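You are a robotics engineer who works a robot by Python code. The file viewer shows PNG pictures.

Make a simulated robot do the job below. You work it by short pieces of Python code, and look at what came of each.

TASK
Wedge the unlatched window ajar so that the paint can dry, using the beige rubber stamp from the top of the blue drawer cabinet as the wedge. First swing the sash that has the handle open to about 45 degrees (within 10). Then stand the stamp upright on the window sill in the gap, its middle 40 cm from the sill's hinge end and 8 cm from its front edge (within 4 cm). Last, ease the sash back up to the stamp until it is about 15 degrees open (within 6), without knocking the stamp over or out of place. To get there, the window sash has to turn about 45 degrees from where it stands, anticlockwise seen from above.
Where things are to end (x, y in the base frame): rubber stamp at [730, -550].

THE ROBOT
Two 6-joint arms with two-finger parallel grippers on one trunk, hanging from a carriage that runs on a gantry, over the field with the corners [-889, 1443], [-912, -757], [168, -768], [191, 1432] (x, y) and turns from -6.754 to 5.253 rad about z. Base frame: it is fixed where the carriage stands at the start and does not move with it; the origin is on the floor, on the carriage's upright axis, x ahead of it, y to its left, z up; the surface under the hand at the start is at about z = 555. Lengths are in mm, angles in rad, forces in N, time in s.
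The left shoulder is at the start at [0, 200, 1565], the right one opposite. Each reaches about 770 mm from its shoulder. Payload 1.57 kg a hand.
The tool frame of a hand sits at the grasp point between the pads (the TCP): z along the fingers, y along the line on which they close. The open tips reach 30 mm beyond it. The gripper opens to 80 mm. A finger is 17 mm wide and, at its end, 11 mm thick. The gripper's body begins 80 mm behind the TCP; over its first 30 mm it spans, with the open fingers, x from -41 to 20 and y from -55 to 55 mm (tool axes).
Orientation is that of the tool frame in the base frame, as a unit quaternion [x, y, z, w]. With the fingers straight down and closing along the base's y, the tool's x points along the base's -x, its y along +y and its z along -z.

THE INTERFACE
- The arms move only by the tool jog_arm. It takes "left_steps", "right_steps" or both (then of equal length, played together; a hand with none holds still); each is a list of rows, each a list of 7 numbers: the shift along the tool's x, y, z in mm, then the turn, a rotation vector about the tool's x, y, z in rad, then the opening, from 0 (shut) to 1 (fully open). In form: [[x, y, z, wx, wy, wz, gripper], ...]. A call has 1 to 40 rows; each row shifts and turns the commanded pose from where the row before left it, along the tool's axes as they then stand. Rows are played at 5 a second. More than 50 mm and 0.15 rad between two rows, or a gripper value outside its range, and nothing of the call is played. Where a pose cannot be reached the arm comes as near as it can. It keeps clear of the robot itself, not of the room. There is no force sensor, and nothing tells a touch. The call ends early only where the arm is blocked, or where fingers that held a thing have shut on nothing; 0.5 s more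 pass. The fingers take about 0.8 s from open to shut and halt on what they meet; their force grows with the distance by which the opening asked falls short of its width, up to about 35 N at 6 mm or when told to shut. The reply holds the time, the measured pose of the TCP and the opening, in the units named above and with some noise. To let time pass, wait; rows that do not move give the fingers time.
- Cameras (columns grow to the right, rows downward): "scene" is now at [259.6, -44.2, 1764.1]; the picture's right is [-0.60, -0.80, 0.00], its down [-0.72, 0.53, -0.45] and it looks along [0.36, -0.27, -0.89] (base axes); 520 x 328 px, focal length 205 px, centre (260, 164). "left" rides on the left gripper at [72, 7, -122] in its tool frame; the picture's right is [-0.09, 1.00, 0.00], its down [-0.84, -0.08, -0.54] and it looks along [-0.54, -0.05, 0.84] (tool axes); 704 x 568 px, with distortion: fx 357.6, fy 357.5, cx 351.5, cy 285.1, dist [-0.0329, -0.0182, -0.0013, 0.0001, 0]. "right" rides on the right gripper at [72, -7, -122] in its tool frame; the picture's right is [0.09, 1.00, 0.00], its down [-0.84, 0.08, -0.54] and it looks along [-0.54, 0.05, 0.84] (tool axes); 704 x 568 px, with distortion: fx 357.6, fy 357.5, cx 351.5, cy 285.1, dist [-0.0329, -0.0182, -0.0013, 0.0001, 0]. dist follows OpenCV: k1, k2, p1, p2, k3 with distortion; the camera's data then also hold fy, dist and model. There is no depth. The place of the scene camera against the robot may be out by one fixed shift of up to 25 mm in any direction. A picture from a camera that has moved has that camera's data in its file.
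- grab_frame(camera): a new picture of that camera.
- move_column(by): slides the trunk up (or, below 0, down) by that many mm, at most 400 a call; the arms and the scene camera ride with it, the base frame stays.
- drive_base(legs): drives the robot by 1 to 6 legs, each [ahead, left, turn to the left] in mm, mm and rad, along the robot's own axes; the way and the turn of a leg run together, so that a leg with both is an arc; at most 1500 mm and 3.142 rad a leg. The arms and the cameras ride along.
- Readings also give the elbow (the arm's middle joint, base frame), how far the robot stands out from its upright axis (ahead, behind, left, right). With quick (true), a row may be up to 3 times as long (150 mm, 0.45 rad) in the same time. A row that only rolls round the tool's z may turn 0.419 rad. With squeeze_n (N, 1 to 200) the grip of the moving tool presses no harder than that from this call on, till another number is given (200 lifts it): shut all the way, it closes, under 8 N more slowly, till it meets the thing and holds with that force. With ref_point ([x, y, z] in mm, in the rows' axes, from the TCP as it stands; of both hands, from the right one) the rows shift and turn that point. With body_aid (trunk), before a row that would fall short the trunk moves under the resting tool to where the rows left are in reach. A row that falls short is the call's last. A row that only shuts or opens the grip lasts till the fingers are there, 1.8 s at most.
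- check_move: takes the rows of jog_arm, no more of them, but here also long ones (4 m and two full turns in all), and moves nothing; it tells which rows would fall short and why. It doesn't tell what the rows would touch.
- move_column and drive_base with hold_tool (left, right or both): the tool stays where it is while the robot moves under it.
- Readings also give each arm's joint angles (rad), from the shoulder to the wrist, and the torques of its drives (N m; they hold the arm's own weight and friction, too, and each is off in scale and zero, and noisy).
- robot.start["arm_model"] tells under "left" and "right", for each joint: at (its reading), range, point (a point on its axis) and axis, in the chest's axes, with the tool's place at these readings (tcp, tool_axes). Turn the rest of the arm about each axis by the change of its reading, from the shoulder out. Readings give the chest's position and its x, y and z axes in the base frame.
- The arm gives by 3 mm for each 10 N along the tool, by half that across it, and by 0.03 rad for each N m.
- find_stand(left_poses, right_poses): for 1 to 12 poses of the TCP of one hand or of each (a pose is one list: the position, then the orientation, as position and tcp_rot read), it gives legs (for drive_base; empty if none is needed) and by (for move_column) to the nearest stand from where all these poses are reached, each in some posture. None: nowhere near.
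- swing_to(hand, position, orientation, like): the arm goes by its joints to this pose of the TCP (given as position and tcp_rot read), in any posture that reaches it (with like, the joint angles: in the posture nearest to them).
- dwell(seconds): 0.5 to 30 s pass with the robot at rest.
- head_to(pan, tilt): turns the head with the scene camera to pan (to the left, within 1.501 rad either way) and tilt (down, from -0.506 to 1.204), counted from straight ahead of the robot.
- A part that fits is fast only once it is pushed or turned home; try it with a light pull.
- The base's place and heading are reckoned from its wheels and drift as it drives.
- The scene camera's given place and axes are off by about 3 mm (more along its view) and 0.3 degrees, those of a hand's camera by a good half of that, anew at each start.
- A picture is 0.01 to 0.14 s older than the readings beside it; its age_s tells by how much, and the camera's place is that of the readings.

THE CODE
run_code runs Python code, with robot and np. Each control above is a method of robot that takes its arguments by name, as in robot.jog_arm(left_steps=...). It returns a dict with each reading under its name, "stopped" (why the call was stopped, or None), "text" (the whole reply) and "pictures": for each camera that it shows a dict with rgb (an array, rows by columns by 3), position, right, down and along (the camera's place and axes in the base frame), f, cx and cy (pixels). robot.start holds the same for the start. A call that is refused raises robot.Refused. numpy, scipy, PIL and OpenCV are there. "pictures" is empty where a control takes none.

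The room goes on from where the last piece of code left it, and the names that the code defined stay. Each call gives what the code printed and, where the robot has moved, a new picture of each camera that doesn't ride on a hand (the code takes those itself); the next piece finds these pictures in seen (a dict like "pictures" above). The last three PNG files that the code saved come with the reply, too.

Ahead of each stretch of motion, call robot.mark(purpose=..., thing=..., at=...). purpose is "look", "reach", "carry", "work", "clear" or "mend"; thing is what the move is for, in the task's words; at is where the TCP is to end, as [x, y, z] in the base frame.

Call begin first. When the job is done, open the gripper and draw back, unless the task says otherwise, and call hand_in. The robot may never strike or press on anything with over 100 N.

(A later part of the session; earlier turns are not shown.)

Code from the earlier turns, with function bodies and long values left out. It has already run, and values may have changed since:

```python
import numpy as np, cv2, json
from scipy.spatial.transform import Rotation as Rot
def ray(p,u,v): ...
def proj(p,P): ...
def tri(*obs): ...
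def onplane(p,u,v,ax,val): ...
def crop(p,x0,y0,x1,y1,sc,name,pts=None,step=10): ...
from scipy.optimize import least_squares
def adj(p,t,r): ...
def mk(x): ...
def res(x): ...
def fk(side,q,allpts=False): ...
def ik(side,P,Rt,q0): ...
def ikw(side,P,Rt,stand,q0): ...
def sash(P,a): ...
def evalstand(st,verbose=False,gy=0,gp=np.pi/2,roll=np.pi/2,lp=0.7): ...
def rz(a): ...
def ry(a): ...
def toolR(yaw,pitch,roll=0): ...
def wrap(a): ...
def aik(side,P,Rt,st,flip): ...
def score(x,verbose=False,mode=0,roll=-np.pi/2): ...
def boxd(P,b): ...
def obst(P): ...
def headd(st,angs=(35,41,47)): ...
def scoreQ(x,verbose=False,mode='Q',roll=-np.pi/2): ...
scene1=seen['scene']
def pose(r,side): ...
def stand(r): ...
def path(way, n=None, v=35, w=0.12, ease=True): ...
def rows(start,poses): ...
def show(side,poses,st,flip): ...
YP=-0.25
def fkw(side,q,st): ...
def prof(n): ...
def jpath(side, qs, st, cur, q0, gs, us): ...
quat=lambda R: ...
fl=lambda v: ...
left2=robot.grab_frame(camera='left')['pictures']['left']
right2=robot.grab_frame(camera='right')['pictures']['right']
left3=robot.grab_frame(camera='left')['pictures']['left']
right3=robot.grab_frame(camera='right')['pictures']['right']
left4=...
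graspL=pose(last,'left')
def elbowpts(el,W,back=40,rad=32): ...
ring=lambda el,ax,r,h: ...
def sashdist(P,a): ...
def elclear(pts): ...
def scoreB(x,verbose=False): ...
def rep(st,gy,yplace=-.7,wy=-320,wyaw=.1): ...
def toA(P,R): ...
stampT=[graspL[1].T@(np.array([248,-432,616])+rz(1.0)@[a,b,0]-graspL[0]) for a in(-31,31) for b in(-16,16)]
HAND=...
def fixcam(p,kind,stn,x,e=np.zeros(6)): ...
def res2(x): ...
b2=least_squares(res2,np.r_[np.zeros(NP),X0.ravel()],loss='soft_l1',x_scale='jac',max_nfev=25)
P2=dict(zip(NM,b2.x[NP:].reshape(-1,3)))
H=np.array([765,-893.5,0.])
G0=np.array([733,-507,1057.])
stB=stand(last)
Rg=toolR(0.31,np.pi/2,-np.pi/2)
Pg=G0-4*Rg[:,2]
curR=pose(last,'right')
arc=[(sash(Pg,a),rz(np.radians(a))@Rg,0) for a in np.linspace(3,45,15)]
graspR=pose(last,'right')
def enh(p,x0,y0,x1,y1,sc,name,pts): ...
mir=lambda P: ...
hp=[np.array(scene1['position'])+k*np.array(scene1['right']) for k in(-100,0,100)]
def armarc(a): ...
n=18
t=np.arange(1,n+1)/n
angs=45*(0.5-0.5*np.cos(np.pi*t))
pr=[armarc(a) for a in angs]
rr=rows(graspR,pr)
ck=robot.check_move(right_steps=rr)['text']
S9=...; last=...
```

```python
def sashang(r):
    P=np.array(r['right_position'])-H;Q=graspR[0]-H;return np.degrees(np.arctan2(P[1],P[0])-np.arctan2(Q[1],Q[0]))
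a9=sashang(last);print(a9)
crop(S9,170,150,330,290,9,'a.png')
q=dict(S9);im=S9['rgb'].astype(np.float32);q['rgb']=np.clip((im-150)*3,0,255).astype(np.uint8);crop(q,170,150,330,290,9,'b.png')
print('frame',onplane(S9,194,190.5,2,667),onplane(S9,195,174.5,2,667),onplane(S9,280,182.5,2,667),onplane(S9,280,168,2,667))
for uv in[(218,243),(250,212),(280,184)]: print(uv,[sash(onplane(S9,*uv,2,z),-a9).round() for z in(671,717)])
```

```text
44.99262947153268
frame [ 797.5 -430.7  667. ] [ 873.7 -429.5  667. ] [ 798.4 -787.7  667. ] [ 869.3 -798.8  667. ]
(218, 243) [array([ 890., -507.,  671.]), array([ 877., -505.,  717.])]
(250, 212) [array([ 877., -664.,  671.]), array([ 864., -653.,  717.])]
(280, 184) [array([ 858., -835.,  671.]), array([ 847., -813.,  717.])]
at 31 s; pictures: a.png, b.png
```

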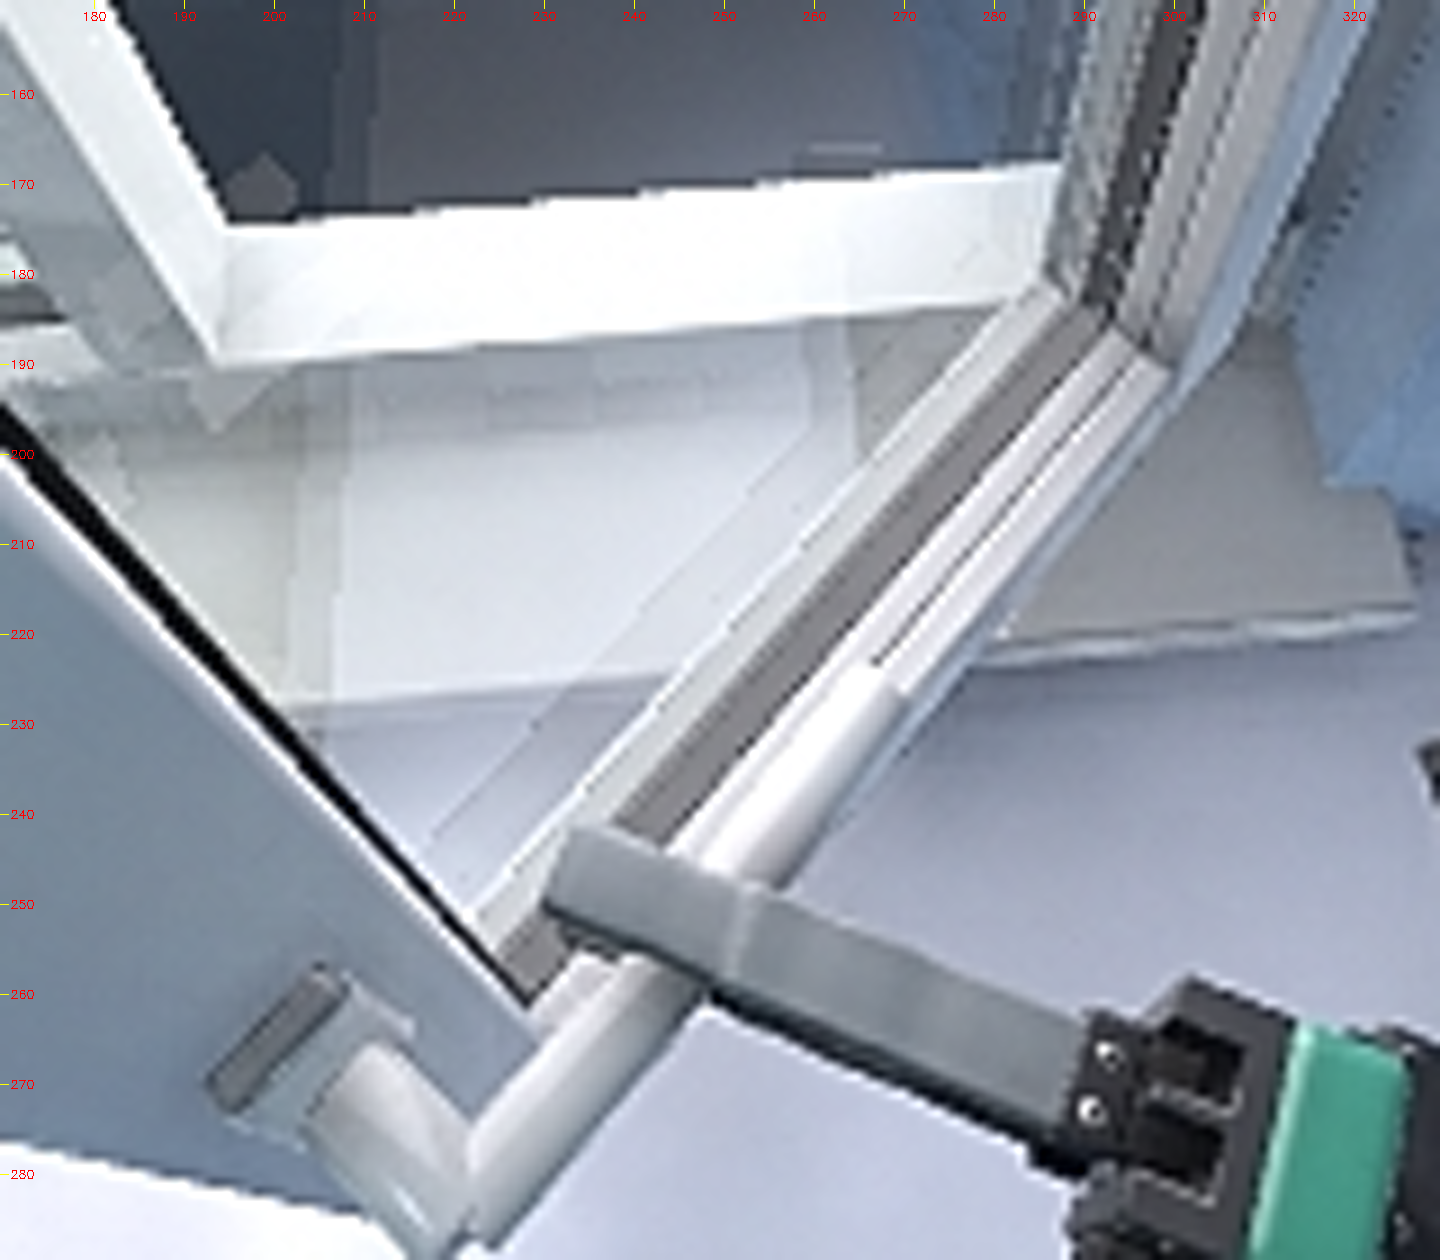

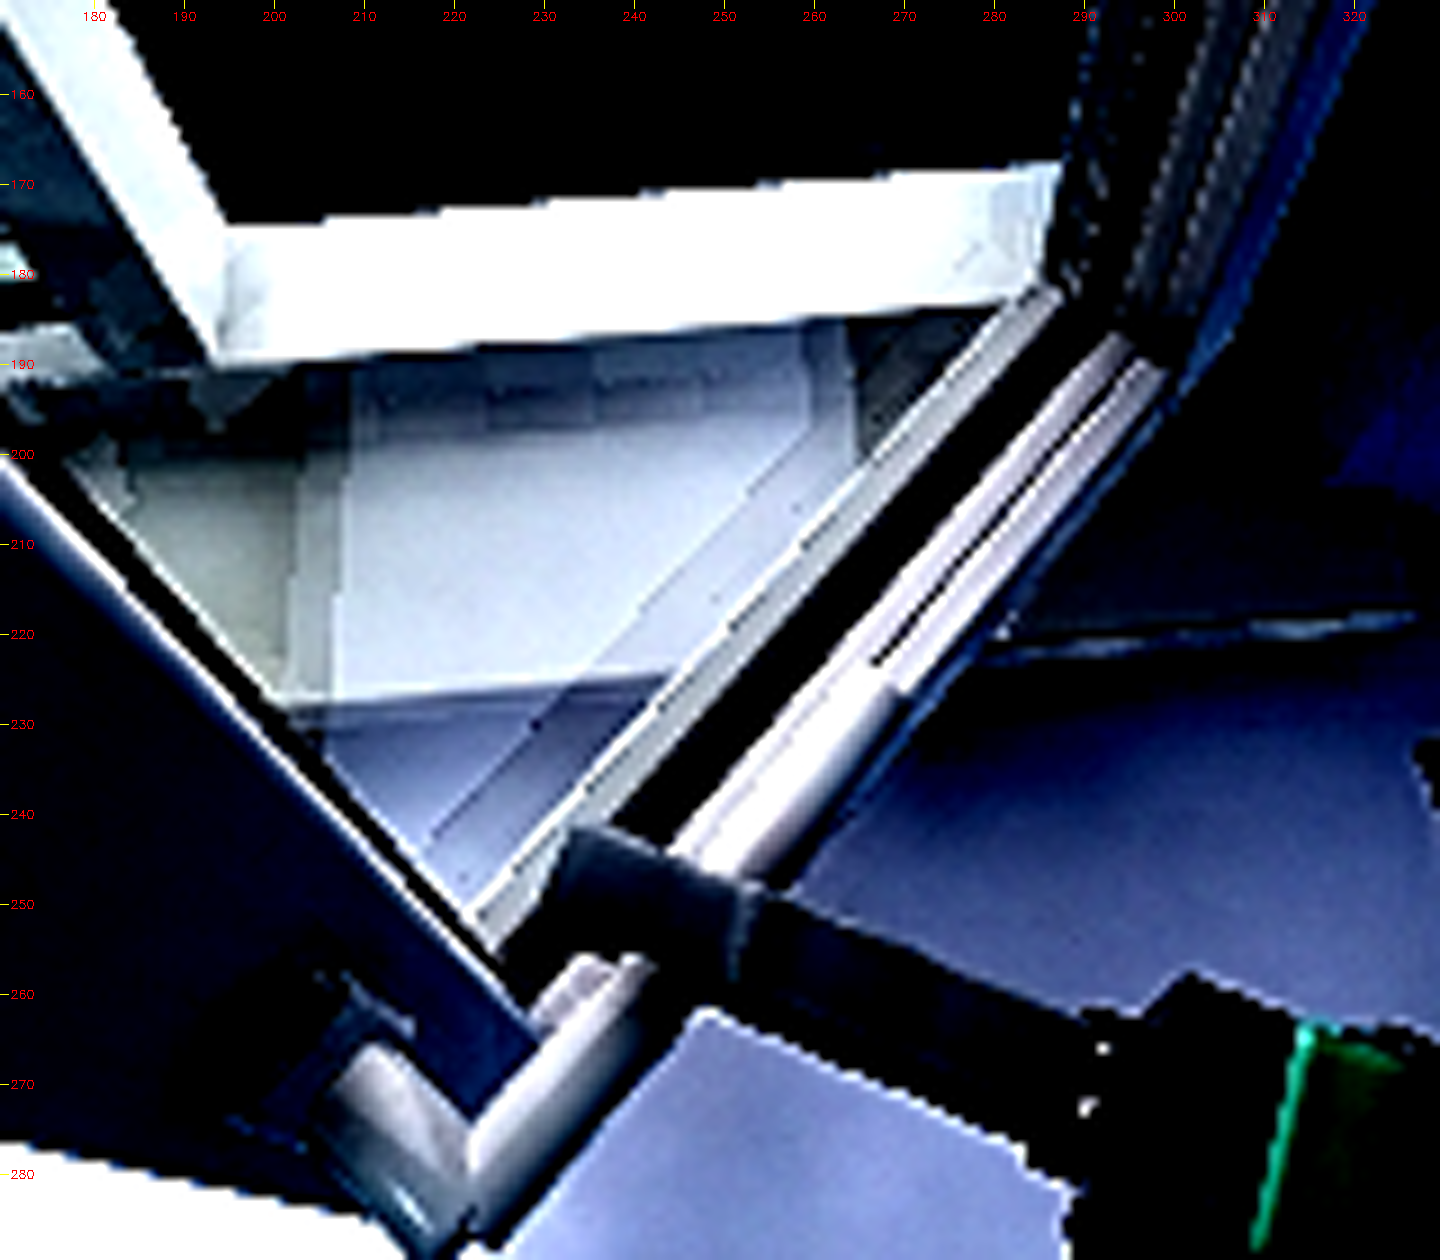

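```python
for uv in[(222,251),(250,219.5),(284,181)]: print(uv,sash(onplane(S9,*uv,2,717),-a9).round())
def upright(yaw): return rz(yaw-YP)@graspL[1]
curL=pose(last,'left');stB=stand(last);YPL=-0.72
pl=path([(*curL,0),([730,-430,815],toolR(-.33,1.03),0),([746,-528,740],toolR(-.69,.86),0),([748,-538,703],upright(YPL),0)],n=12)
show('left',pl,stB,False)
for p,R,g in pl:
    p2=aik('left',p,R,stB,False)[3]
    print(round(elclear(p2)),round(min(sashdist(p2[1]+(p2[2]-p2[1])*t,45) for t in np.linspace(0,1,9))),round(min(sashdist(p+R@np.array(h),45) for h in HAND)),round(max((p+R@h)[0] for h in stampT)),round(min((p+R@np.array(h))[2] for h in HAND)))
rl=rows(curL,pl);ck=robot.check_move(left_steps=rl)['text'];print(ck)
ok=min(elclear(aik('left',p,R,stB,False)[3]) for p,R,g in pl)>30
if 'every row' in ck and ok:
    robot.mark(purpose='carry',thing='rubber stamp',at=[748,-539,676])
    r=robot.jog_arm(left_steps=rl);print(r['text']);last=r
    right10=robot.grab_frame(camera='right')['pictures']['right'];left10=robot.grab_frame(camera='left')['pictures']['left'];scene10=robot.grab_frame(camera='scene')['pictures']['scene']
    S10=fixcam(scene10,'S',2,b2.x);L10=fixcam(left10,'L',2,b2.x)
    crop(L10,0,0,704,568,2,'c.png',step=40,pts=[sash([847,y,z],45) for y in(-600,-700,-800) for z in(671,717)]+[[799,y,z] for y in(-430,-550,-700) for z in(619,667)])
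    crop(S10,170,150,330,290,7,'a.png',pts=[[730,-550,619]])
```

```text
(222, 251) [ 849. -495.  717.]
(250, 219.5) [ 846. -632.  717.]
(284, 181) [ 843. -834.  717.]
[ 711. -333.  884.] [ 0.91 -0.23  2.11  0.06 -0.73 -0.06] m 0.23 sl 214 el [ 273. -375.  935.] 116
[ 714. -350.  872.] [ 0.89 -0.22  2.07  0.13 -0.73 -0.14] m 0.23 sl 205 el [ 277. -374.  934.] 113
[ 719. -373.  856.] [ 0.87 -0.19  2.01  0.22 -0.73 -0.25] m 0.23 sl 192 el [ 284. -373.  934.] 110
[ 724. -396.  840.] [ 0.85 -0.16  1.94  0.31 -0.74 -0.36] m 0.22 sl 178 el [ 293. -372.  933.] 105
[ 728. -419.  823.] [ 0.82 -0.13  1.85  0.4  -0.75 -0.46] m 0.21 sl 162 el [ 304. -371.  933.] 102
[ 732. -443.  806.] [ 0.79 -0.08  1.77  0.45 -0.76 -0.54] m 0.2 sl 146 el [ 317. -371.  933.] 100
[ 737. -469.  791.] [ 0.73 -0.03  1.68  0.46 -0.77 -0.58] m 0.19 sl 130 el [ 333. -372.  933.] 101
[ 741. -495.  774.] [ 0.68  0.03  1.57  0.49 -0.77 -0.63] m 0.19 sl 112 el [ 351. -376.  935.] 105
[ 744. -517.  756.] [ 0.65  0.1   1.44  0.53 -0.78 -0.71] m 0.18 sl 92 el [ 371. -380.  939.] 110
[ 746. -530.  735.] [ 0.63  0.16  1.29  0.59 -0.76 -0.82] m 0.2 sl 70 el [ 390. -384.  944.] 119
[ 748. -536.  714.] [ 0.62  0.21  1.15  0.62 -0.7  -0.88] m 0.26 sl 53 el [ 403. -388.  948.] 127
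[ 748. -538.  703.] [ 0.61  0.23  1.07  0.65 -0.67 -0.92] m 0.29 sl 44 el [ 410. -389.  950.] 133
64 148 123 751 835
61 146 119 756 825
58 142 115 761 813
53 137 112 766 801
50 133 111 770 788
45 127 110 773 776
43 117 106 776 765
47 107 103 779 754
52 102 99 781 742
59 98 99 781 725
67 96 98 782 707
72 95 98 782 698
every row is in reach
t: 35.1
left_position: [744.5, -536.6, 701.4]
left_tcp_rot: [0.325, 0.858, -0.143, 0.372]
left_gripper_width: 30.5
left_joint angles: [0.614, 0.218, 0.0, 1.091, 0.648, -0.677, -0.923]
left_joint torques: [0.32, 7.09, 0.15, 4.5, 0.41, 0.48, -0.02]
left_elbow: [405.7, -390.5, 947.3]
right_position: [470.0, -648.7, 1057.4]
right_tcp_rot: [0.688, -0.17, 0.167, -0.685]
right_gripper_width: 16.7
right_joint angles: [-0.271, 0.482, 0.0, 1.552, -1.553, 1.614, 0.466]
right_joint torques: [-0.88, 10.13, 0.24, 3.97, 0.94, 0.76, 0.01]
right_elbow: [169.0, -734.4, 982.7]
left joints allow a turn about the tool's z of: [2.094, -3.84]
trunk travel left (down, up): [-235.0, 401.0]
robot x, y, heading: [167.6, -511.4, -0.794]
stands out: [453.0, 94.0, 435.0, 277.0]
chest position: [166.4, -510.3, 1237.2]
chest axes: [[0.6991, -0.715, 0.0007], [0.715, 0.6991, 0.0002], [-0.0006, 0.0004, 1.0]]
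head pan, tilt: [0.7, 1.0]
at 35 s; pictures: scene, c.png, a.png
```

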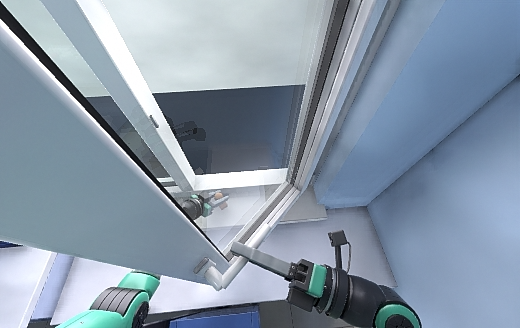

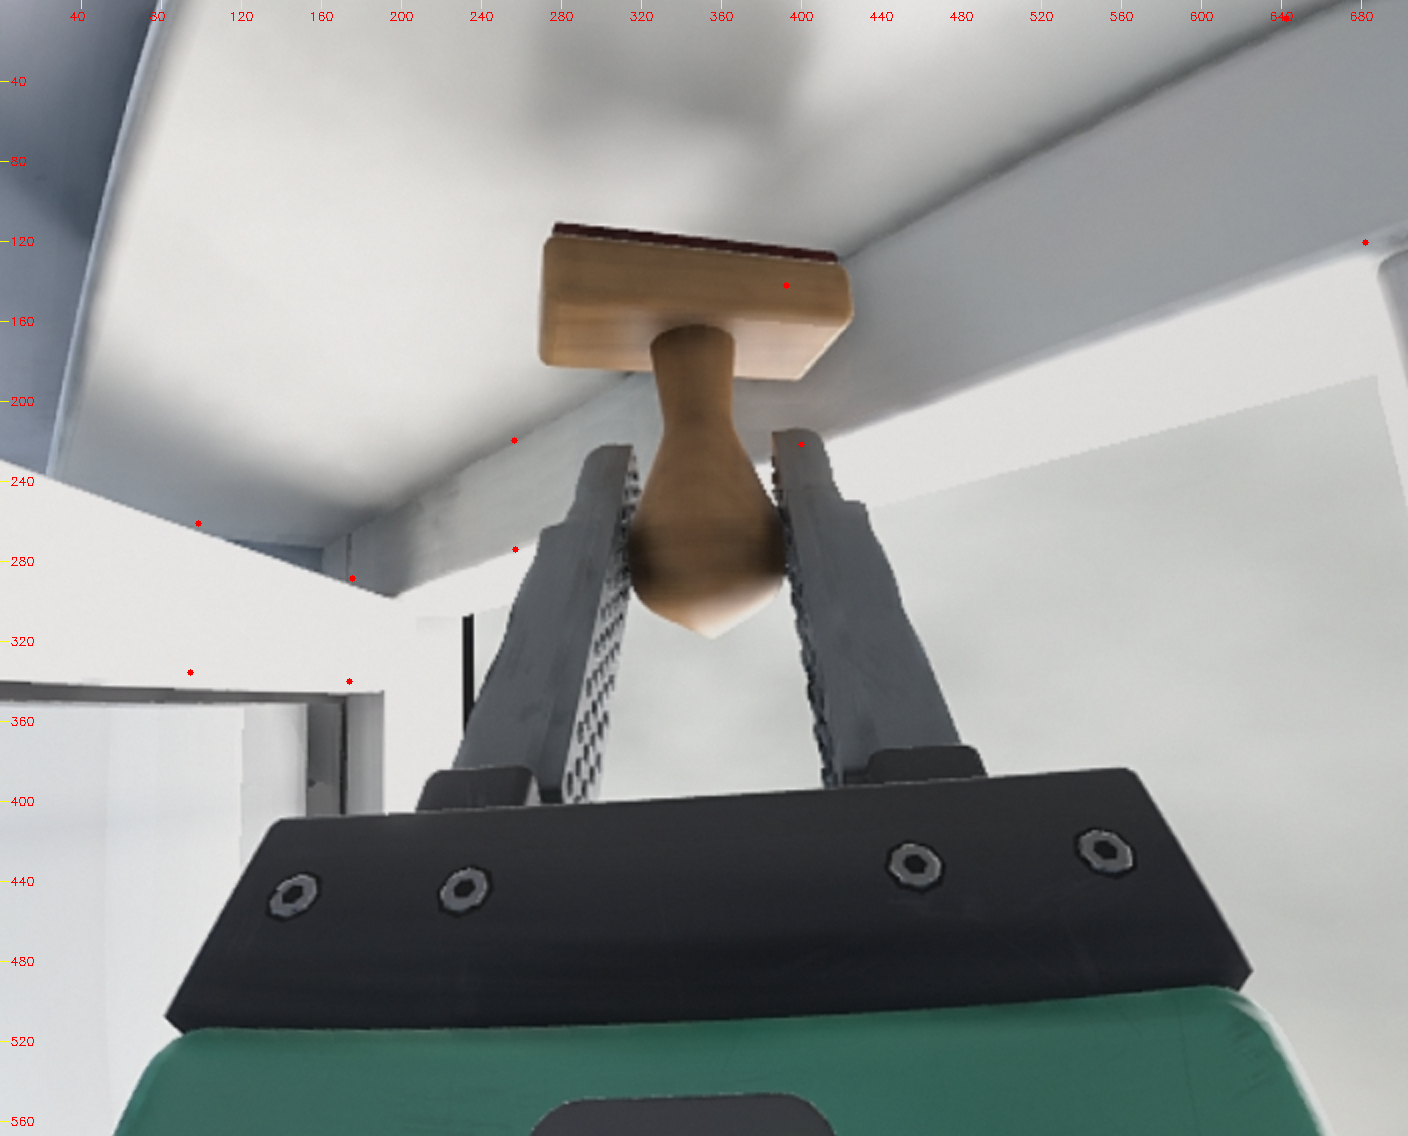

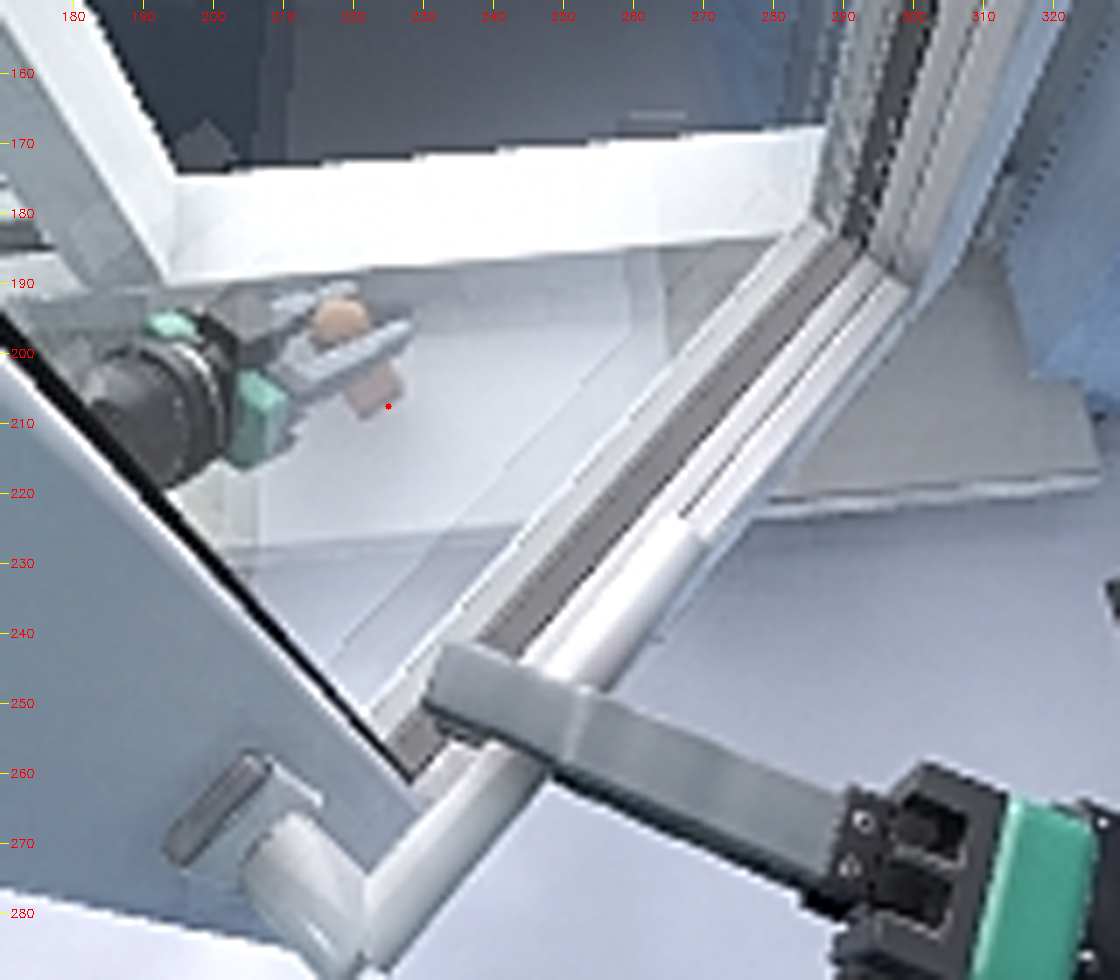

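```python
L3=fixcam(left3,'L',2,b2.x);L4=fixcam(left4,'L',2,b2.x)
print('foot corners',tri((L3,296,58.5),(L4,277,111.5)),tri((L3,397.5,72.5),(L4,418,126.5)))
g=cv2.cvtColor(left10['rgb'],cv2.COLOR_RGB2GRAY).astype(float)
for u,v in[(450,113),(500,87),(560,57),(620,27),(280,207),(230,233)]:
    col=cv2.GaussianBlur(g,(0,0),.8)[v-12:v+12,u];k=np.argmin(col);print(u,v-12+k,onplane(L10,u,v-12+k,0,799.5),col[::2].round())
for u,v in[(500,186),(600,147),(240,280)]:
    col=np.diff(cv2.GaussianBlur(g,(0,0),.8)[v-12:v+12,u]);k=np.argmax(col);print('top',onplane(L10,u,v-11.5+k,0,799.5))
print('front edge',[onplane(L10,u,v,2,619) for u,v in[(79,0),(48,120),(25,235)]])
print('seam foot',onplane(L10,174.5,267,2,619),tri((L10,174.5,267),(fixcam(left2,'L',1,b2.x),240,195),(fixcam(left4,'L',1,b2.x),233,316.5)))
P,R=pose(last,'left');print('tilt',np.degrees((R@graspL[1].T)[:2,2]))
crop(L10,400,0,704,200,4,'a.png',step=20,pts=[[799.5,y,619] for y in range(-540,-420,20)])
```

```text
foot corners (array([ 224.4, -449.2,  619.2]), [1.5, 1.5]) (array([ 239.1, -399.4,  631.1]), [1.1, 1.1])
450 112 [ 799.5 -513.5  619.6] [148. 141. 131. 122. 114. 108. 108. 121. 130. 134. 138. 142.]
500 84 [ 799.5 -487.4  619.3] [135. 126. 116. 107. 101. 101. 115. 133. 140. 145. 149. 152.]
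560 52 [ 799.5 -461.3  619.3] [132. 120. 111. 104. 103. 114. 130. 140. 146. 150. 152. 154.]
620 22 [ 799.5 -438.6  619.5] [130. 116. 107. 100. 100. 115. 128. 138. 144. 148. 150. 151.]
280 206 [ 799.5 -664.9  618.4] [169. 165. 158. 152. 145. 139. 137. 144. 150. 152. 156. 159.]
230 234 [ 799.5 -750.3  617.6] [168. 162. 153. 144. 134. 126. 120. 124. 138. 143. 145. 147.]
top [ 799.5 -494.9  667.7]
top [ 799.5 -456.   667.9]
top [ 799.5 -731.1  667.7]
front edge [array([ 650.5, -559.7,  619. ]), array([ 650.5, -640. ,  619. ]), array([ 649.4, -844.1,  619. ])]
seam foot [ 798.6 -899.   619. ] (array([ 793.2, -883.4,  622.6]), [0.3, 0.9, 0.7])
tilt [ 0.11068113 -0.01738779]
at 35 s; pictures: a.png
```

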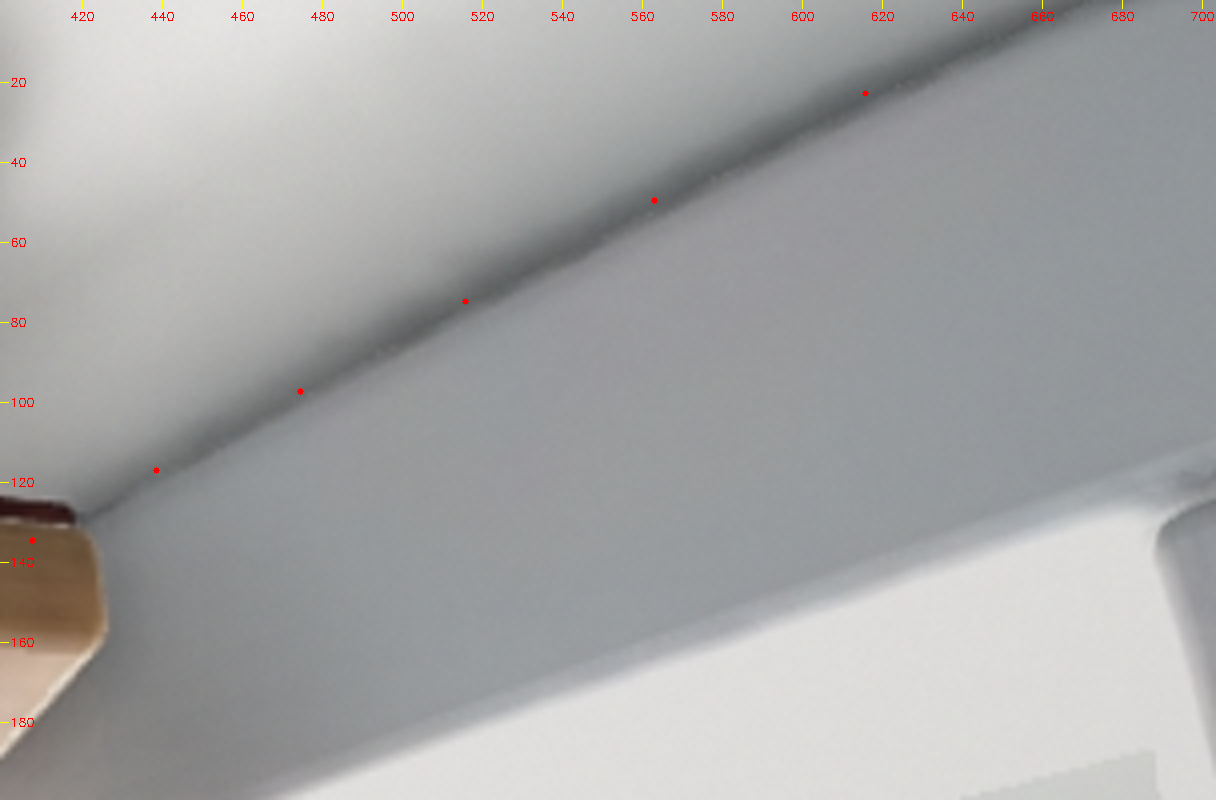

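```python
uv3=[(297.5,85.5),(399.5,98.5),(385.5,125.5),(293.5,116),(296,58.5),(397.5,72.5),(350.2,177.5)];zz=[638]*4+[619]*2+[679.4]
uv4=np.array([(279,153),(421,163.5),(399,189.5),(276,183),(277,111.5),(418,126.5),(353.5,277)])
X=np.array([onplane(L3,*uv,2,z) for uv,z in zip(uv3,zz)]);print(X)
f=lambda x:(proj(L4,Rot.from_rotvec(x[3:]).apply(X-X[-1])+X[-1]+x[:3])-uv4).ravel()
o=least_squares(f,np.zeros(6),x_scale=[1,1,1,.01,.01,.01]);print(o.x[:3].round(1),np.degrees(o.x[3:]).round(1),o.fun.round(1))
if np.degrees(np.hypot(*o.x[3:5]))<3:
    curL=pose(last,'left');PT=np.array([749,-538,676.3])
    pl=[(curL[0]+(PT-curL[0])*np.array([min(1,u*1.25),min(1,u*1.25),u]),upright(YPL),0) for u in(.2,.55,.82,.95,1)]
    robot.mark(purpose='carry',thing='rubber stamp',at=fl(PT))
    r=robot.jog_arm(left_steps=rows(curL,pl));print(r['text']);last=r
    left11=robot.grab_frame(camera='left')['pictures']['left'];L11=fixcam(left11,'L',2,b2.x)
    crop(L11,0,0,704,568,2,'c.png',step=40,pts=[[799.5,y,z] for y in(-450,-500,-700) for z in(620,667.7)])
```

```text
[[ 220.7 -448.7  638. ]
 [ 250.7 -402.2  638. ]
 [ 271.5 -414.7  638. ]
 [ 241.5 -461.5  638. ]
 [ 223.3 -450.2  619. ]
 [ 253.6 -402.1  619. ]
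 [ 248.  -432.4  679.4]]
[1.7 2.5 1.3] [ 0.2  1.  -0.6] [-0.1  0.6  0.4  1.3  0.1  0.9 -0.3  0.8  0.2 -0.8 -0.2 -1.3 -0.  -1.4]
t: 36.4
left_position: [750.7, -538.2, 677.4]
left_tcp_rot: [0.321, 0.86, -0.14, 0.372]
left_gripper_width: 30.5
left_joint angles: [0.611, 0.293, 0.0, 0.864, 0.782, -0.553, -1.08]
left_joint torques: [-0.33, 8.32, 0.09, 3.63, 0.36, 0.35, 0.02]
left_elbow: [424.7, -391.8, 955.0]
right_position: [470.0, -648.8, 1057.4]
right_tcp_rot: [0.688, -0.17, 0.167, -0.685]
right_gripper_width: 16.7
right_joint angles: [-0.271, 0.482, 0.0, 1.553, -1.553, 1.614, 0.466]
right_joint torques: [-1.14, 10.43, 0.25, 3.65, 0.92, 0.77, -0.03]
right_elbow: [169.0, -734.4, 982.7]
left joints allow a turn about the tool's z of: [1.92, -4.014]
trunk travel left (down, up): [-235.0, 401.0]
robot x, y, heading: [167.6, -511.4, -0.794]
stands out: [457.0, 94.0, 435.0, 277.0]
chest position: [166.5, -510.3, 1237.2]
chest axes: [[0.6991, -0.715, 0.0007], [0.715, 0.6991, 0.0002], [-0.0006, 0.0004, 1.0]]
head pan, tilt: [0.7, 1.0]
at 36 s; pictures: scene, c.png
```

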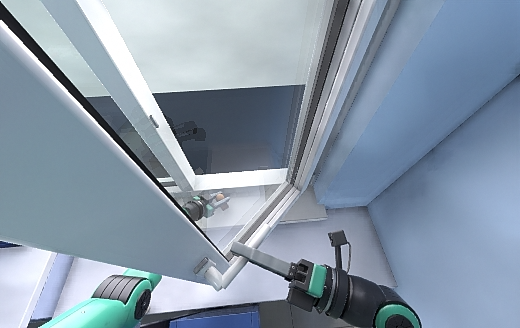

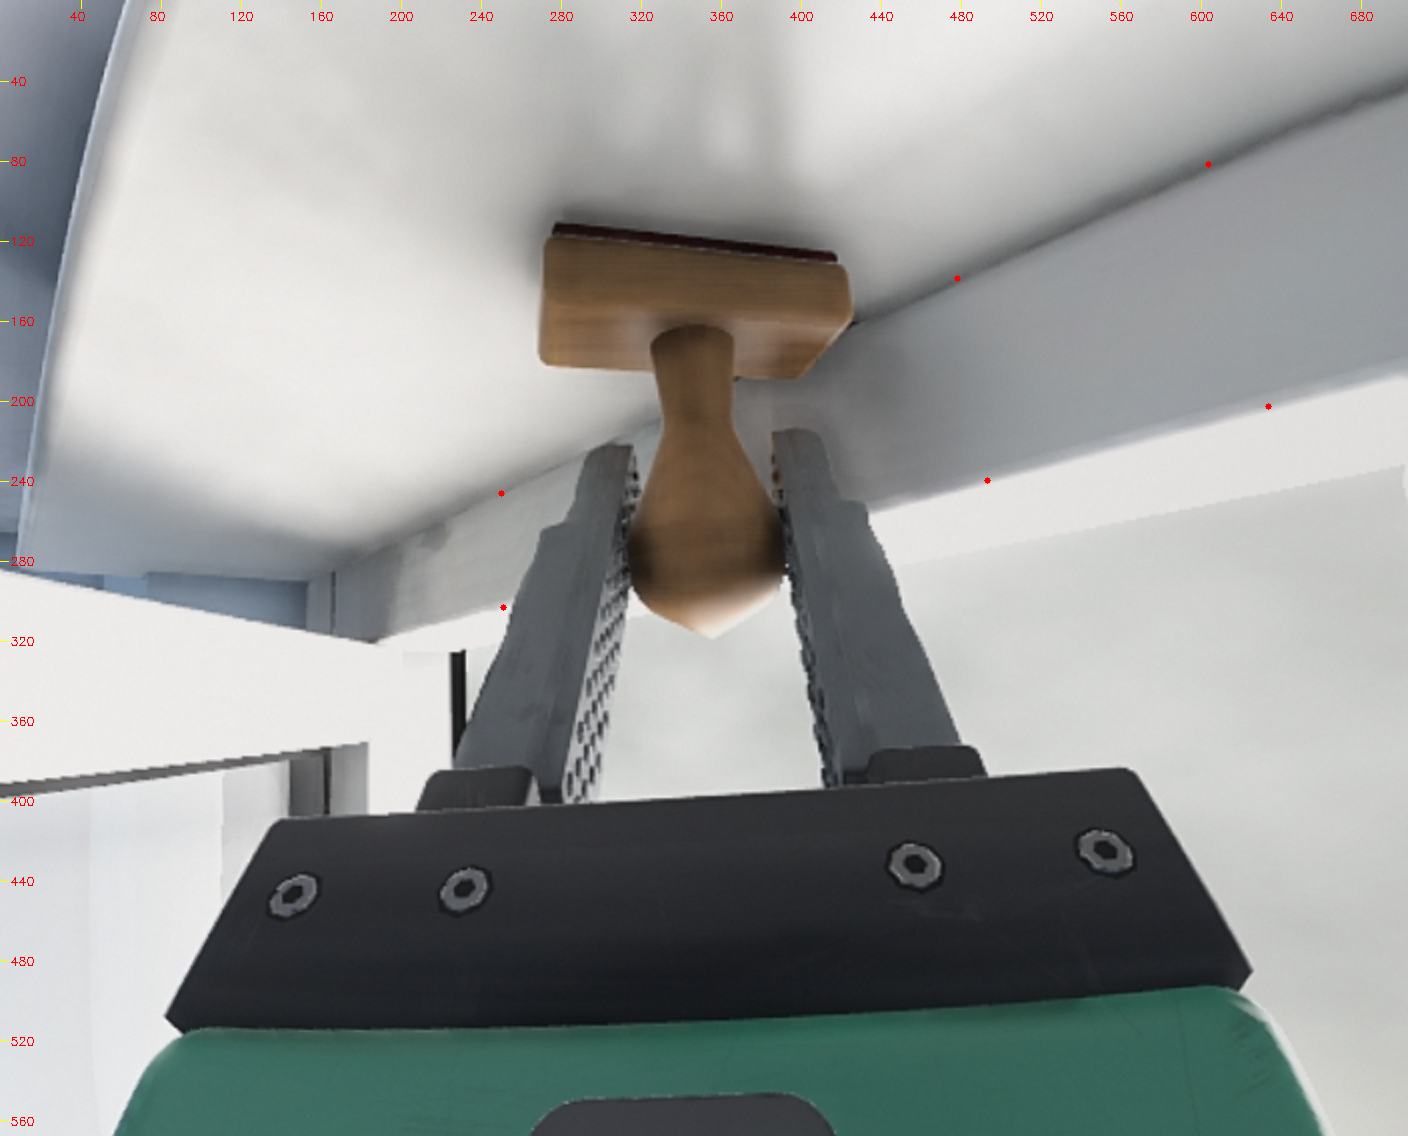

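```python
curL=pose(last,'left');placeL=curL
KN=curL[0]+curL[1]@graspL[1].T@(X[-1]+o.x[:3]-graspL[0]);print('knob',KN)
def camat(P,R):
    q=dict(left11);Rr_=R@curL[1].T;q['position']=P+Rr_@(left11['position']-curL[0])
    for k in('right','down','along'): q[k]=Rr_@left11[k]
    return q
nrm=np.array([np.cos(.31),np.sin(.31),0]);cp=KN-15.3*nrm
for yaw,pit,rol,P in[(-.2,1.0,1.0,[738,-328,745]),(-.25,1.0,1.0,[740,-328,740]),(-.2,1.0,1.2,[738,-328,745]),(-.3,1.0,.9,[742,-330,735])]:
    R=toolR(yaw,pit,rol);c=camat(np.array(P),R);q,m,sl,p2=aik('left',P,R,stB,False)
    print(yaw,rol,c['position'].round(),round((c['position']-cp)@nrm),proj(c,[KN,KN-[0,0,60]]).round().ravel(),round(m,2),round(elclear(p2)),round(min(np.linalg.norm((P+R@np.array(h)-H)[:2]) for h in HAND+[[0,35,30],[0,-35,30]])))
```

```text
knob [ 751.86191892 -537.41524617  682.17358606]
-0.2 1.0 [ 632. -241.  783.] -8 [219. 394. 175. 347.] 0.32 43 532
-0.25 1.0 [ 639. -236.  778.] 0 [231. 392. 187. 346.] 0.28 41 536
-0.2 1.2 [ 640. -237.  794.] 1 [264. 409. 217. 370.] 0.32 43 540
-0.3 0.9 [ 641. -235.  767.] 2 [221. 380. 179. 330.] 0.25 40 536
at 36 s; pictures: none, as the robot has not moved
```

```python
for yaw,pit,rol,P in[(-.4,1.05,.6,[738,-330,725]),(-.35,1.0,.6,[742,-325,725]),(-.4,1.0,.65,[738,-330,720]),(-.35,1.05,.7,[742,-325,730]),(-.4,1.1,.6,[740,-325,725])]:
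    R=toolR(yaw,pit,rol);c=camat(np.array(P),R);q,m,sl,p2=aik('left',P,R,stB,False)
    pts=[P+R@np.array(h) for h in HAND+[[x,y,30] for x in(-9,9) for y in(-35,35)]]
    print(yaw,rol,c['position'].round(),round((c['position']-cp)@nrm),proj(c,[KN,KN-[0,0,60]]).round().ravel(),round(m,2),round(elclear(p2)),round(min(np.linalg.norm((p-H)[:2]) for p in pts)),round(max(p[0] for p in pts)))
g_=0.55;P0=curL[0]-[0,0,1.5]
pl=path([(P0,curL[1],g_),(P0-55*curL[1][:,2]+[0,0,5],toolR(YPL,.86),g_),([720,-430,735],toolR(-.52,1.0,.3),g_),([740,-327,725],toolR(-.39,1.05,.62),g_)],n=10)
show('left',pl,stB,False)
for p,R,g in pl:
    k=R.T@(KN-p);print(round(elclear(aik('left',p,R,stB,False)[3])),k.round())
rl=rows(curL,[(P0,curL[1],0),(P0,curL[1],g_)]+pl);print(robot.check_move(left_steps=rl)['text'],max(np.linalg.norm(x[3:6]) for x in rl))
```

```text
-0.4 0.6 [ 633. -235.  737.] -6 [189. 338. 152. 279.] 0.17 38 525 784
-0.35 0.6 [ 633. -236.  744.] -6 [175. 352. 141. 290.] 0.2 39 530 788
-0.4 0.65 [ 636. -234.  741.] -3 [206. 353. 170. 295.] 0.16 38 526 784
-0.35 0.7 [ 636. -232.  746.] -2 [188. 356. 148. 300.] 0.21 38 532 787
-0.4 0.6 [ 634. -230.  730.] -3 [180. 337. 141. 278.] 0.16 37 529 785
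[ 743. -535.  686.] [ 0.62  0.24  0.97  0.73 -0.6  -1.02] m 0.36 sl 35 el [ 413. -389.  951.] 134
[ 728. -526.  705.] [ 0.65  0.14  1.2   0.67 -0.7  -0.95] m 0.26 sl 59 el [ 384. -382.  942.] 115
[ 720. -509.  720.] [ 0.7   0.07  1.33  0.69 -0.76 -0.98] m 0.2 sl 76 el [ 365. -376.  938.] 107
[ 720. -482.  729.] [ 0.77  0.02  1.4   0.73 -0.74 -1.11] m 0.22 sl 85 el [ 349. -372.  935.] 102
[ 720. -449.  734.] [ 0.87 -0.02  1.42  0.82 -0.73 -1.31] m 0.23 sl 89 el [ 337. -369.  934.] 99
[ 720. -418.  735.] [ 0.97 -0.03  1.41  0.92 -0.73 -1.53] m 0.23 sl 87 el [ 333. -366.  933.] 97
[ 724. -389.  734.] [ 1.07 -0.01  1.37  0.98 -0.76 -1.7 ] m 0.2 sl 82 el [ 338. -363.  934.] 95
[ 731. -359.  731.] [ 1.15  0.03  1.3   1.04 -0.78 -1.88] m 0.18 sl 72 el [ 349. -356.  935.] 93
[ 737. -337.  727.] [ 1.21  0.07  1.22  1.1  -0.79 -2.03] m 0.17 sl 62 el [ 359. -349.  937.] 91
[ 740. -327.  725.] [ 1.24  0.1   1.17  1.13 -0.79 -2.1 ] m 0.17 sl 56 el [ 365. -344.  939.] 90
73 [-3.  4.  8.]
57 [-0.  7. 34.]
50 [ 1. -1. 57.]
46 [ -2. -26.  74.]
47 [-13. -57.  90.]
45 [-31. -84. 100.]
43 [ -54. -108.  105.]
41 [ -81. -130.  105.]
39 [-105. -144.  102.]
38 [-117. -150.  100.]
every row is in reach 0.10055274203371227
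at 36 s; pictures: scene
```

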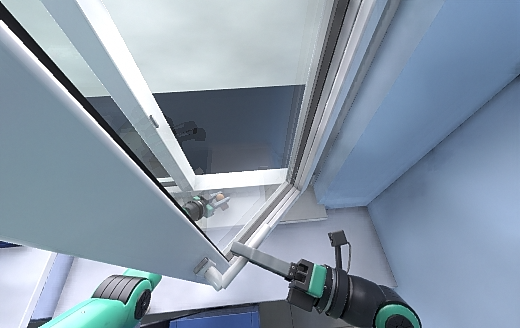

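```python
zt=curL[1][:,2]
first=[(P0-d*zt,curL[1],g_) for d in(12,36)]
W=[(P0-62*zt+[0,4,2],toolR(YPL+.01,.84),g_),([712,-430,735],toolR(-.56,.97,.26),g_),([742,-320,726],toolR(-.40,1.08,.65),g_)]
rest=path(W,n=8,ease=False)
pl=first+[W[0]]+rest
for p,R,g in pl:
    q,m,sl,p2=aik('left',p,R,stB,False);print(round(m,2),round(elclear(p2)),(R.T@(KN-p)).round())
rl=rows(curL,[(P0,curL[1],0)])+[[0,0,0,0,0,0,g_]]+rows((P0,curL[1]),pl);ck=robot.check_move(left_steps=rl)['text'];print(ck)
if 'every row' in ck:
    robot.mark(purpose='clear',thing='rubber stamp',at=fl(W[-1][0]))
    r=robot.jog_arm(left_steps=rl);print(r['text']);last=r
    left12=robot.grab_frame(camera='left')['pictures']['left'];L12=fixcam(left12,'L',2,b2.x)
    scene12=robot.grab_frame(camera='scene')['pictures']['scene'];S12=fixcam(scene12,'S',2,b2.x)
    crop(L12,0,0,704,568,2,'c.png',step=40,pts=[KN,KN-[0,0,61]])
    crop(S12,180,165,270,235,12,'a.png',pts=[[730,-550,620],KN])
```

```text
0.36 75 [-5.  1.  8.]
0.25 59 [-5.  1. 32.]
0.16 49 [-4. -2. 61.]
0.16 46 [ -9. -21.  79.]
0.16 46 [-15. -41.  93.]
0.17 46 [-23. -62. 103.]
0.16 45 [-38. -81. 110.]
0.15 43 [ -55. -101.  114.]
0.15 41 [ -75. -120.  113.]
0.14 39 [ -97. -138.  110.]
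0.15 37 [-123. -153.  103.]
every row is in reach
t: 40.0
left_position: [739.7, -320.5, 723.9]
left_tcp_rot: [0.43, 0.742, 0.064, 0.511]
left_gripper_width: 44.2
left_joint angles: [1.272, 0.113, 0.0, 1.117, 1.213, -0.808, -2.238]
left_joint torques: [0.35, 5.86, 0.05, 3.75, 0.63, -0.18, 0.01]
left_elbow: [370.3, -339.2, 939.9]
right_position: [470.6, -648.0, 1057.9]
right_tcp_rot: [0.689, -0.168, 0.166, -0.686]
right_gripper_width: 16.7
right_joint angles: [-0.269, 0.485, 0.0, 1.55, -1.552, 1.618, 0.466]
right_joint torques: [-1.81, 10.1, 0.16, 3.76, 0.87, 0.62, -0.03]
right_elbow: [171.5, -733.9, 982.7]
left joints allow a turn about the tool's z of: [0.698, -5.236]
trunk travel left (down, up): [-235.0, 401.0]
robot x, y, heading: [167.6, -511.4, -0.794]
stands out: [447.0, 94.0, 584.0, 277.0]
chest position: [166.3, -510.4, 1237.2]
chest axes: [[0.6991, -0.715, 0.0007], [0.715, 0.6991, 0.0], [-0.0005, 0.0005, 1.0]]
head pan, tilt: [0.7, 1.0]
at 40 s; pictures: scene, c.png, a.png
```

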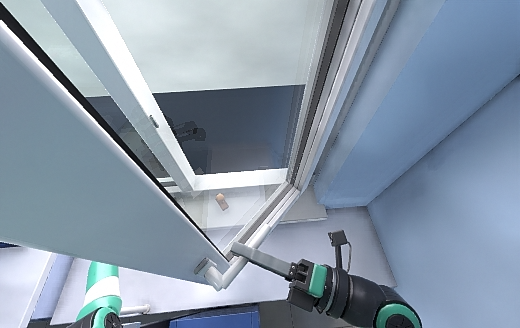

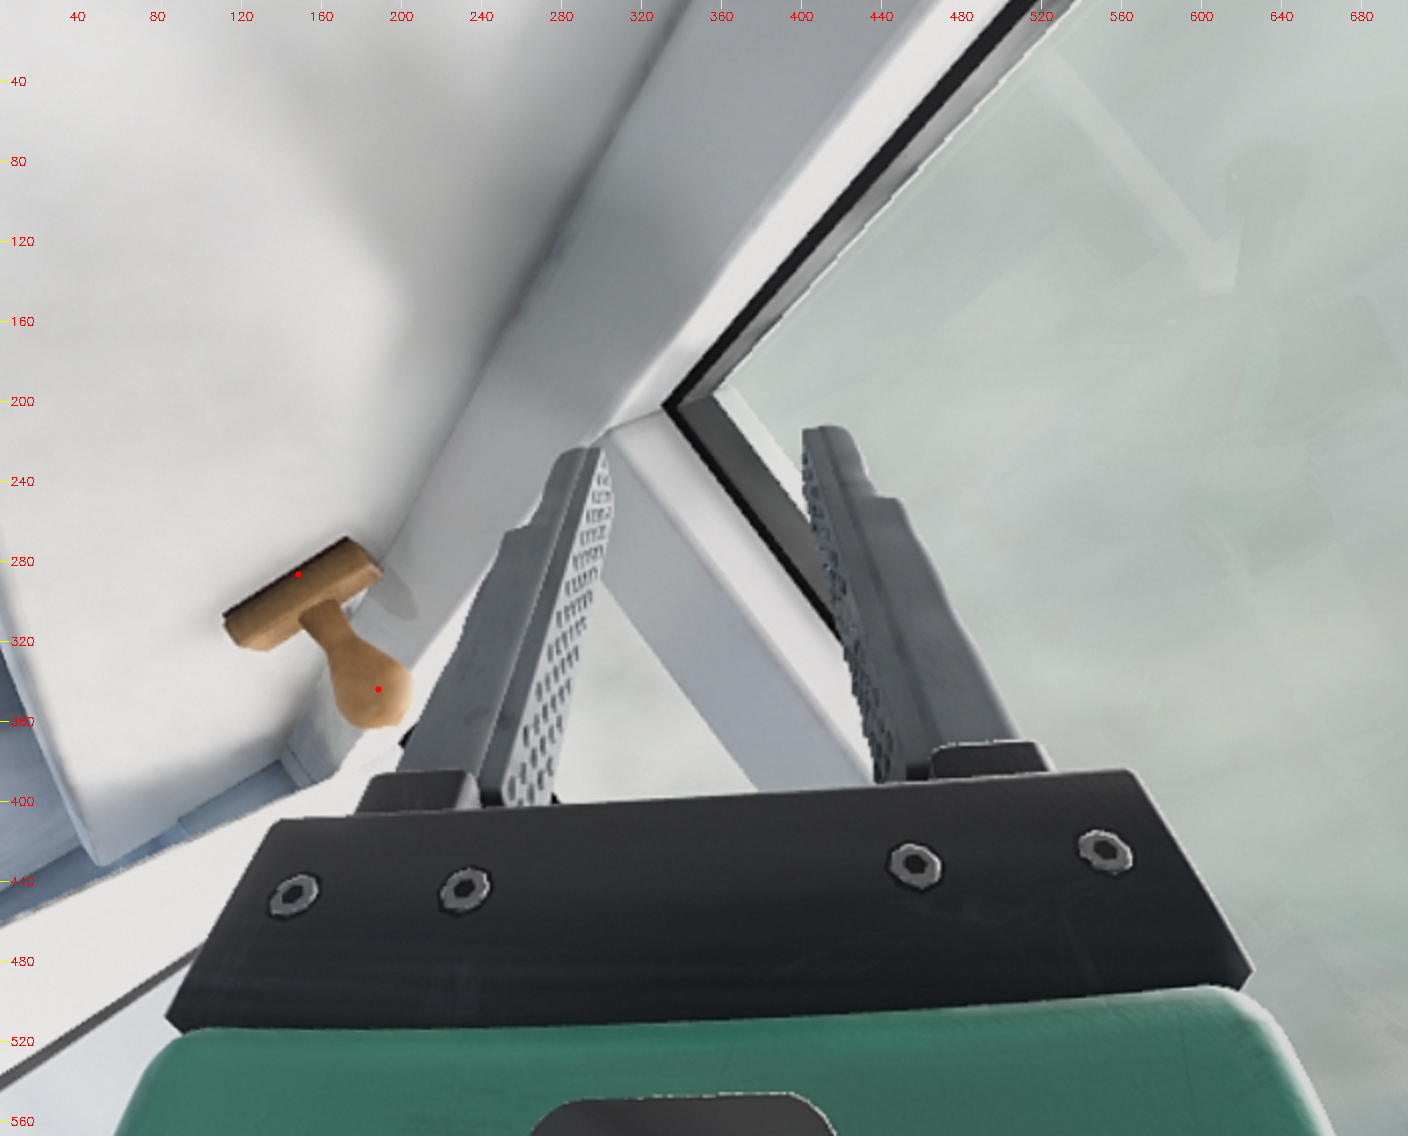

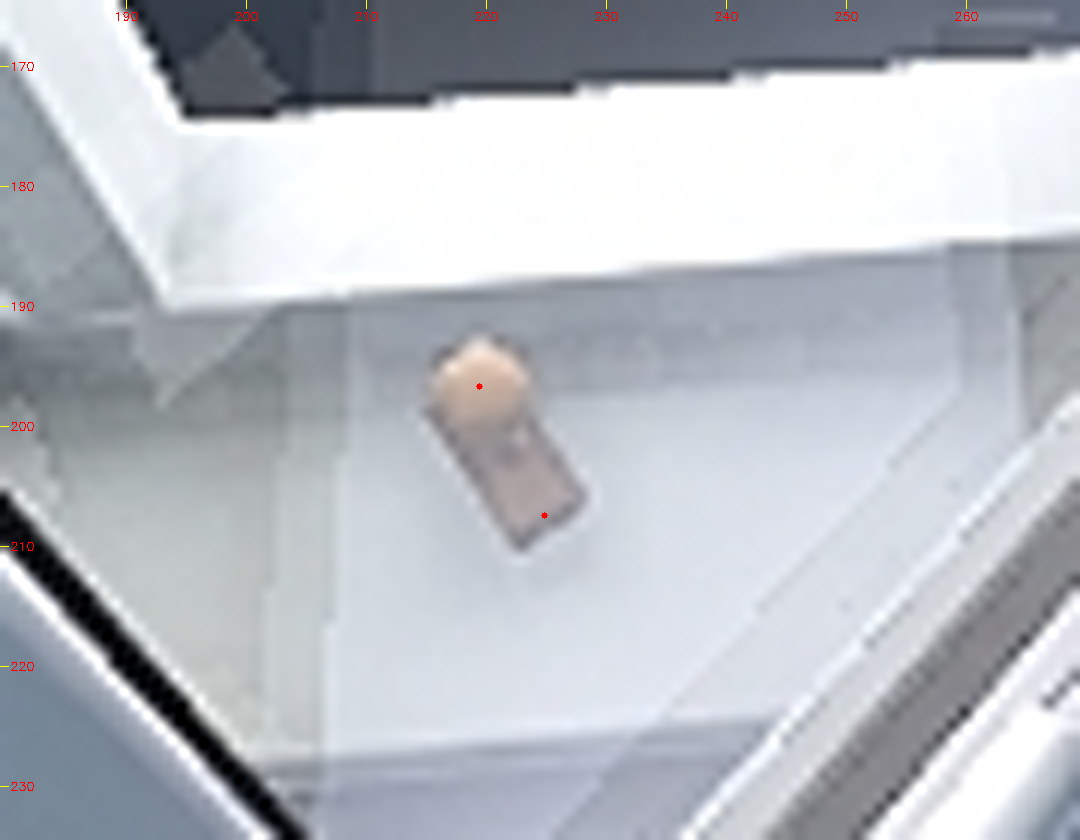

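```python
KN2,e=tri((L12,185.3,343.5),(S12,219.5,196.7));print('knob',KN2,e)
from scipy.optimize import brentq
def gap(a):
    k=sash(KN2,-a);return k[0]-15.3-(843+.0125*(k[1]+834))
ac=brentq(gap,10,30);print('contact',ac)
a1=ac+2.2
n=13;t=np.arange(1,n+1)/n;angs=45+(a1-45)*(0.5-0.5*np.cos(np.pi*t))
pr=[armarc(a) for a in angs];rr=rows(armarc(45),pr)
ck=robot.check_move(right_steps=rr)['text'];print(ck)
if 'every row' in ck:
    robot.mark(purpose='work',thing='window sash',at=fl(armarc(ac)[0]))
    r=robot.jog_arm(right_steps=rr);print(r['text']);last=r;a13=sashang(r);print(a13,gap(a13))
    left13=robot.grab_frame(camera='left')['pictures']['left'];L13=fixcam(left13,'L',2,b2.x)
    scene13=robot.grab_frame(camera='scene')['pictures']['scene'];S13=fixcam(scene13,'S',2,b2.x)
    right13=robot.grab_frame(camera='right')['pictures']['right']
    crop(L13,0,230,260,460,5,'c.png',step=20,pts=[sash([843+.0125*(y+834),y,673],a13) for y in(-434,-540,-700)]+[sash(P2['sashfree'],a13)])
    crop(S13,160,150,330,260,8,'a.png',pts=[KN2]+[sash(P2[k],a13) for k in('sashfree','inner1','tip')])
    crop(right13,0,0,704,568,1,'b.png',step=80)
```

```text
knob [ 751.2 -537.9  680.5] [1.4, 1.4]
contact 18.012527257487054
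every row is in reach
t: 43.0
left_position: [739.2, -320.9, 723.8]
left_tcp_rot: [0.429, 0.742, 0.064, 0.512]
left_gripper_width: 44.2
left_joint angles: [1.271, 0.113, 0.0, 1.117, 1.215, -0.808, -2.236]
left_joint torques: [0.01, 6.3, 0.14, 3.77, 0.52, -0.15, 0.04]
left_elbow: [370.3, -339.2, 939.9]
right_position: [598.0, -547.4, 1058.1]
right_tcp_rot: [-0.635, 0.31, -0.31, 0.636]
right_gripper_width: 16.7
right_joint angles: [-0.705, 0.49, 0.0, 1.534, -2.009, 0.857, 0.621]
right_joint torques: [-1.61, 9.41, 0.28, 2.5, 0.11, 0.52, -0.1]
right_elbow: [196.0, -661.3, 983.9]
right joints allow a turn about the tool's z of: [2.269, -3.491]
trunk travel left (down, up): [-235.0, 401.0]
robot x, y, heading: [167.6, -511.4, -0.794]
stands out: [410.0, 94.0, 583.0, 289.0]
chest position: [166.1, -510.3, 1237.2]
chest axes: [[0.6991, -0.7151, 0.0005], [0.7151, 0.6991, 0.0], [-0.0003, 0.0003, 1.0]]
head pan, tilt: [0.7, 1.0]
20.458815003023368 14.583572492981943
at 43 s; pictures: scene, c.png, a.png, b.png
```

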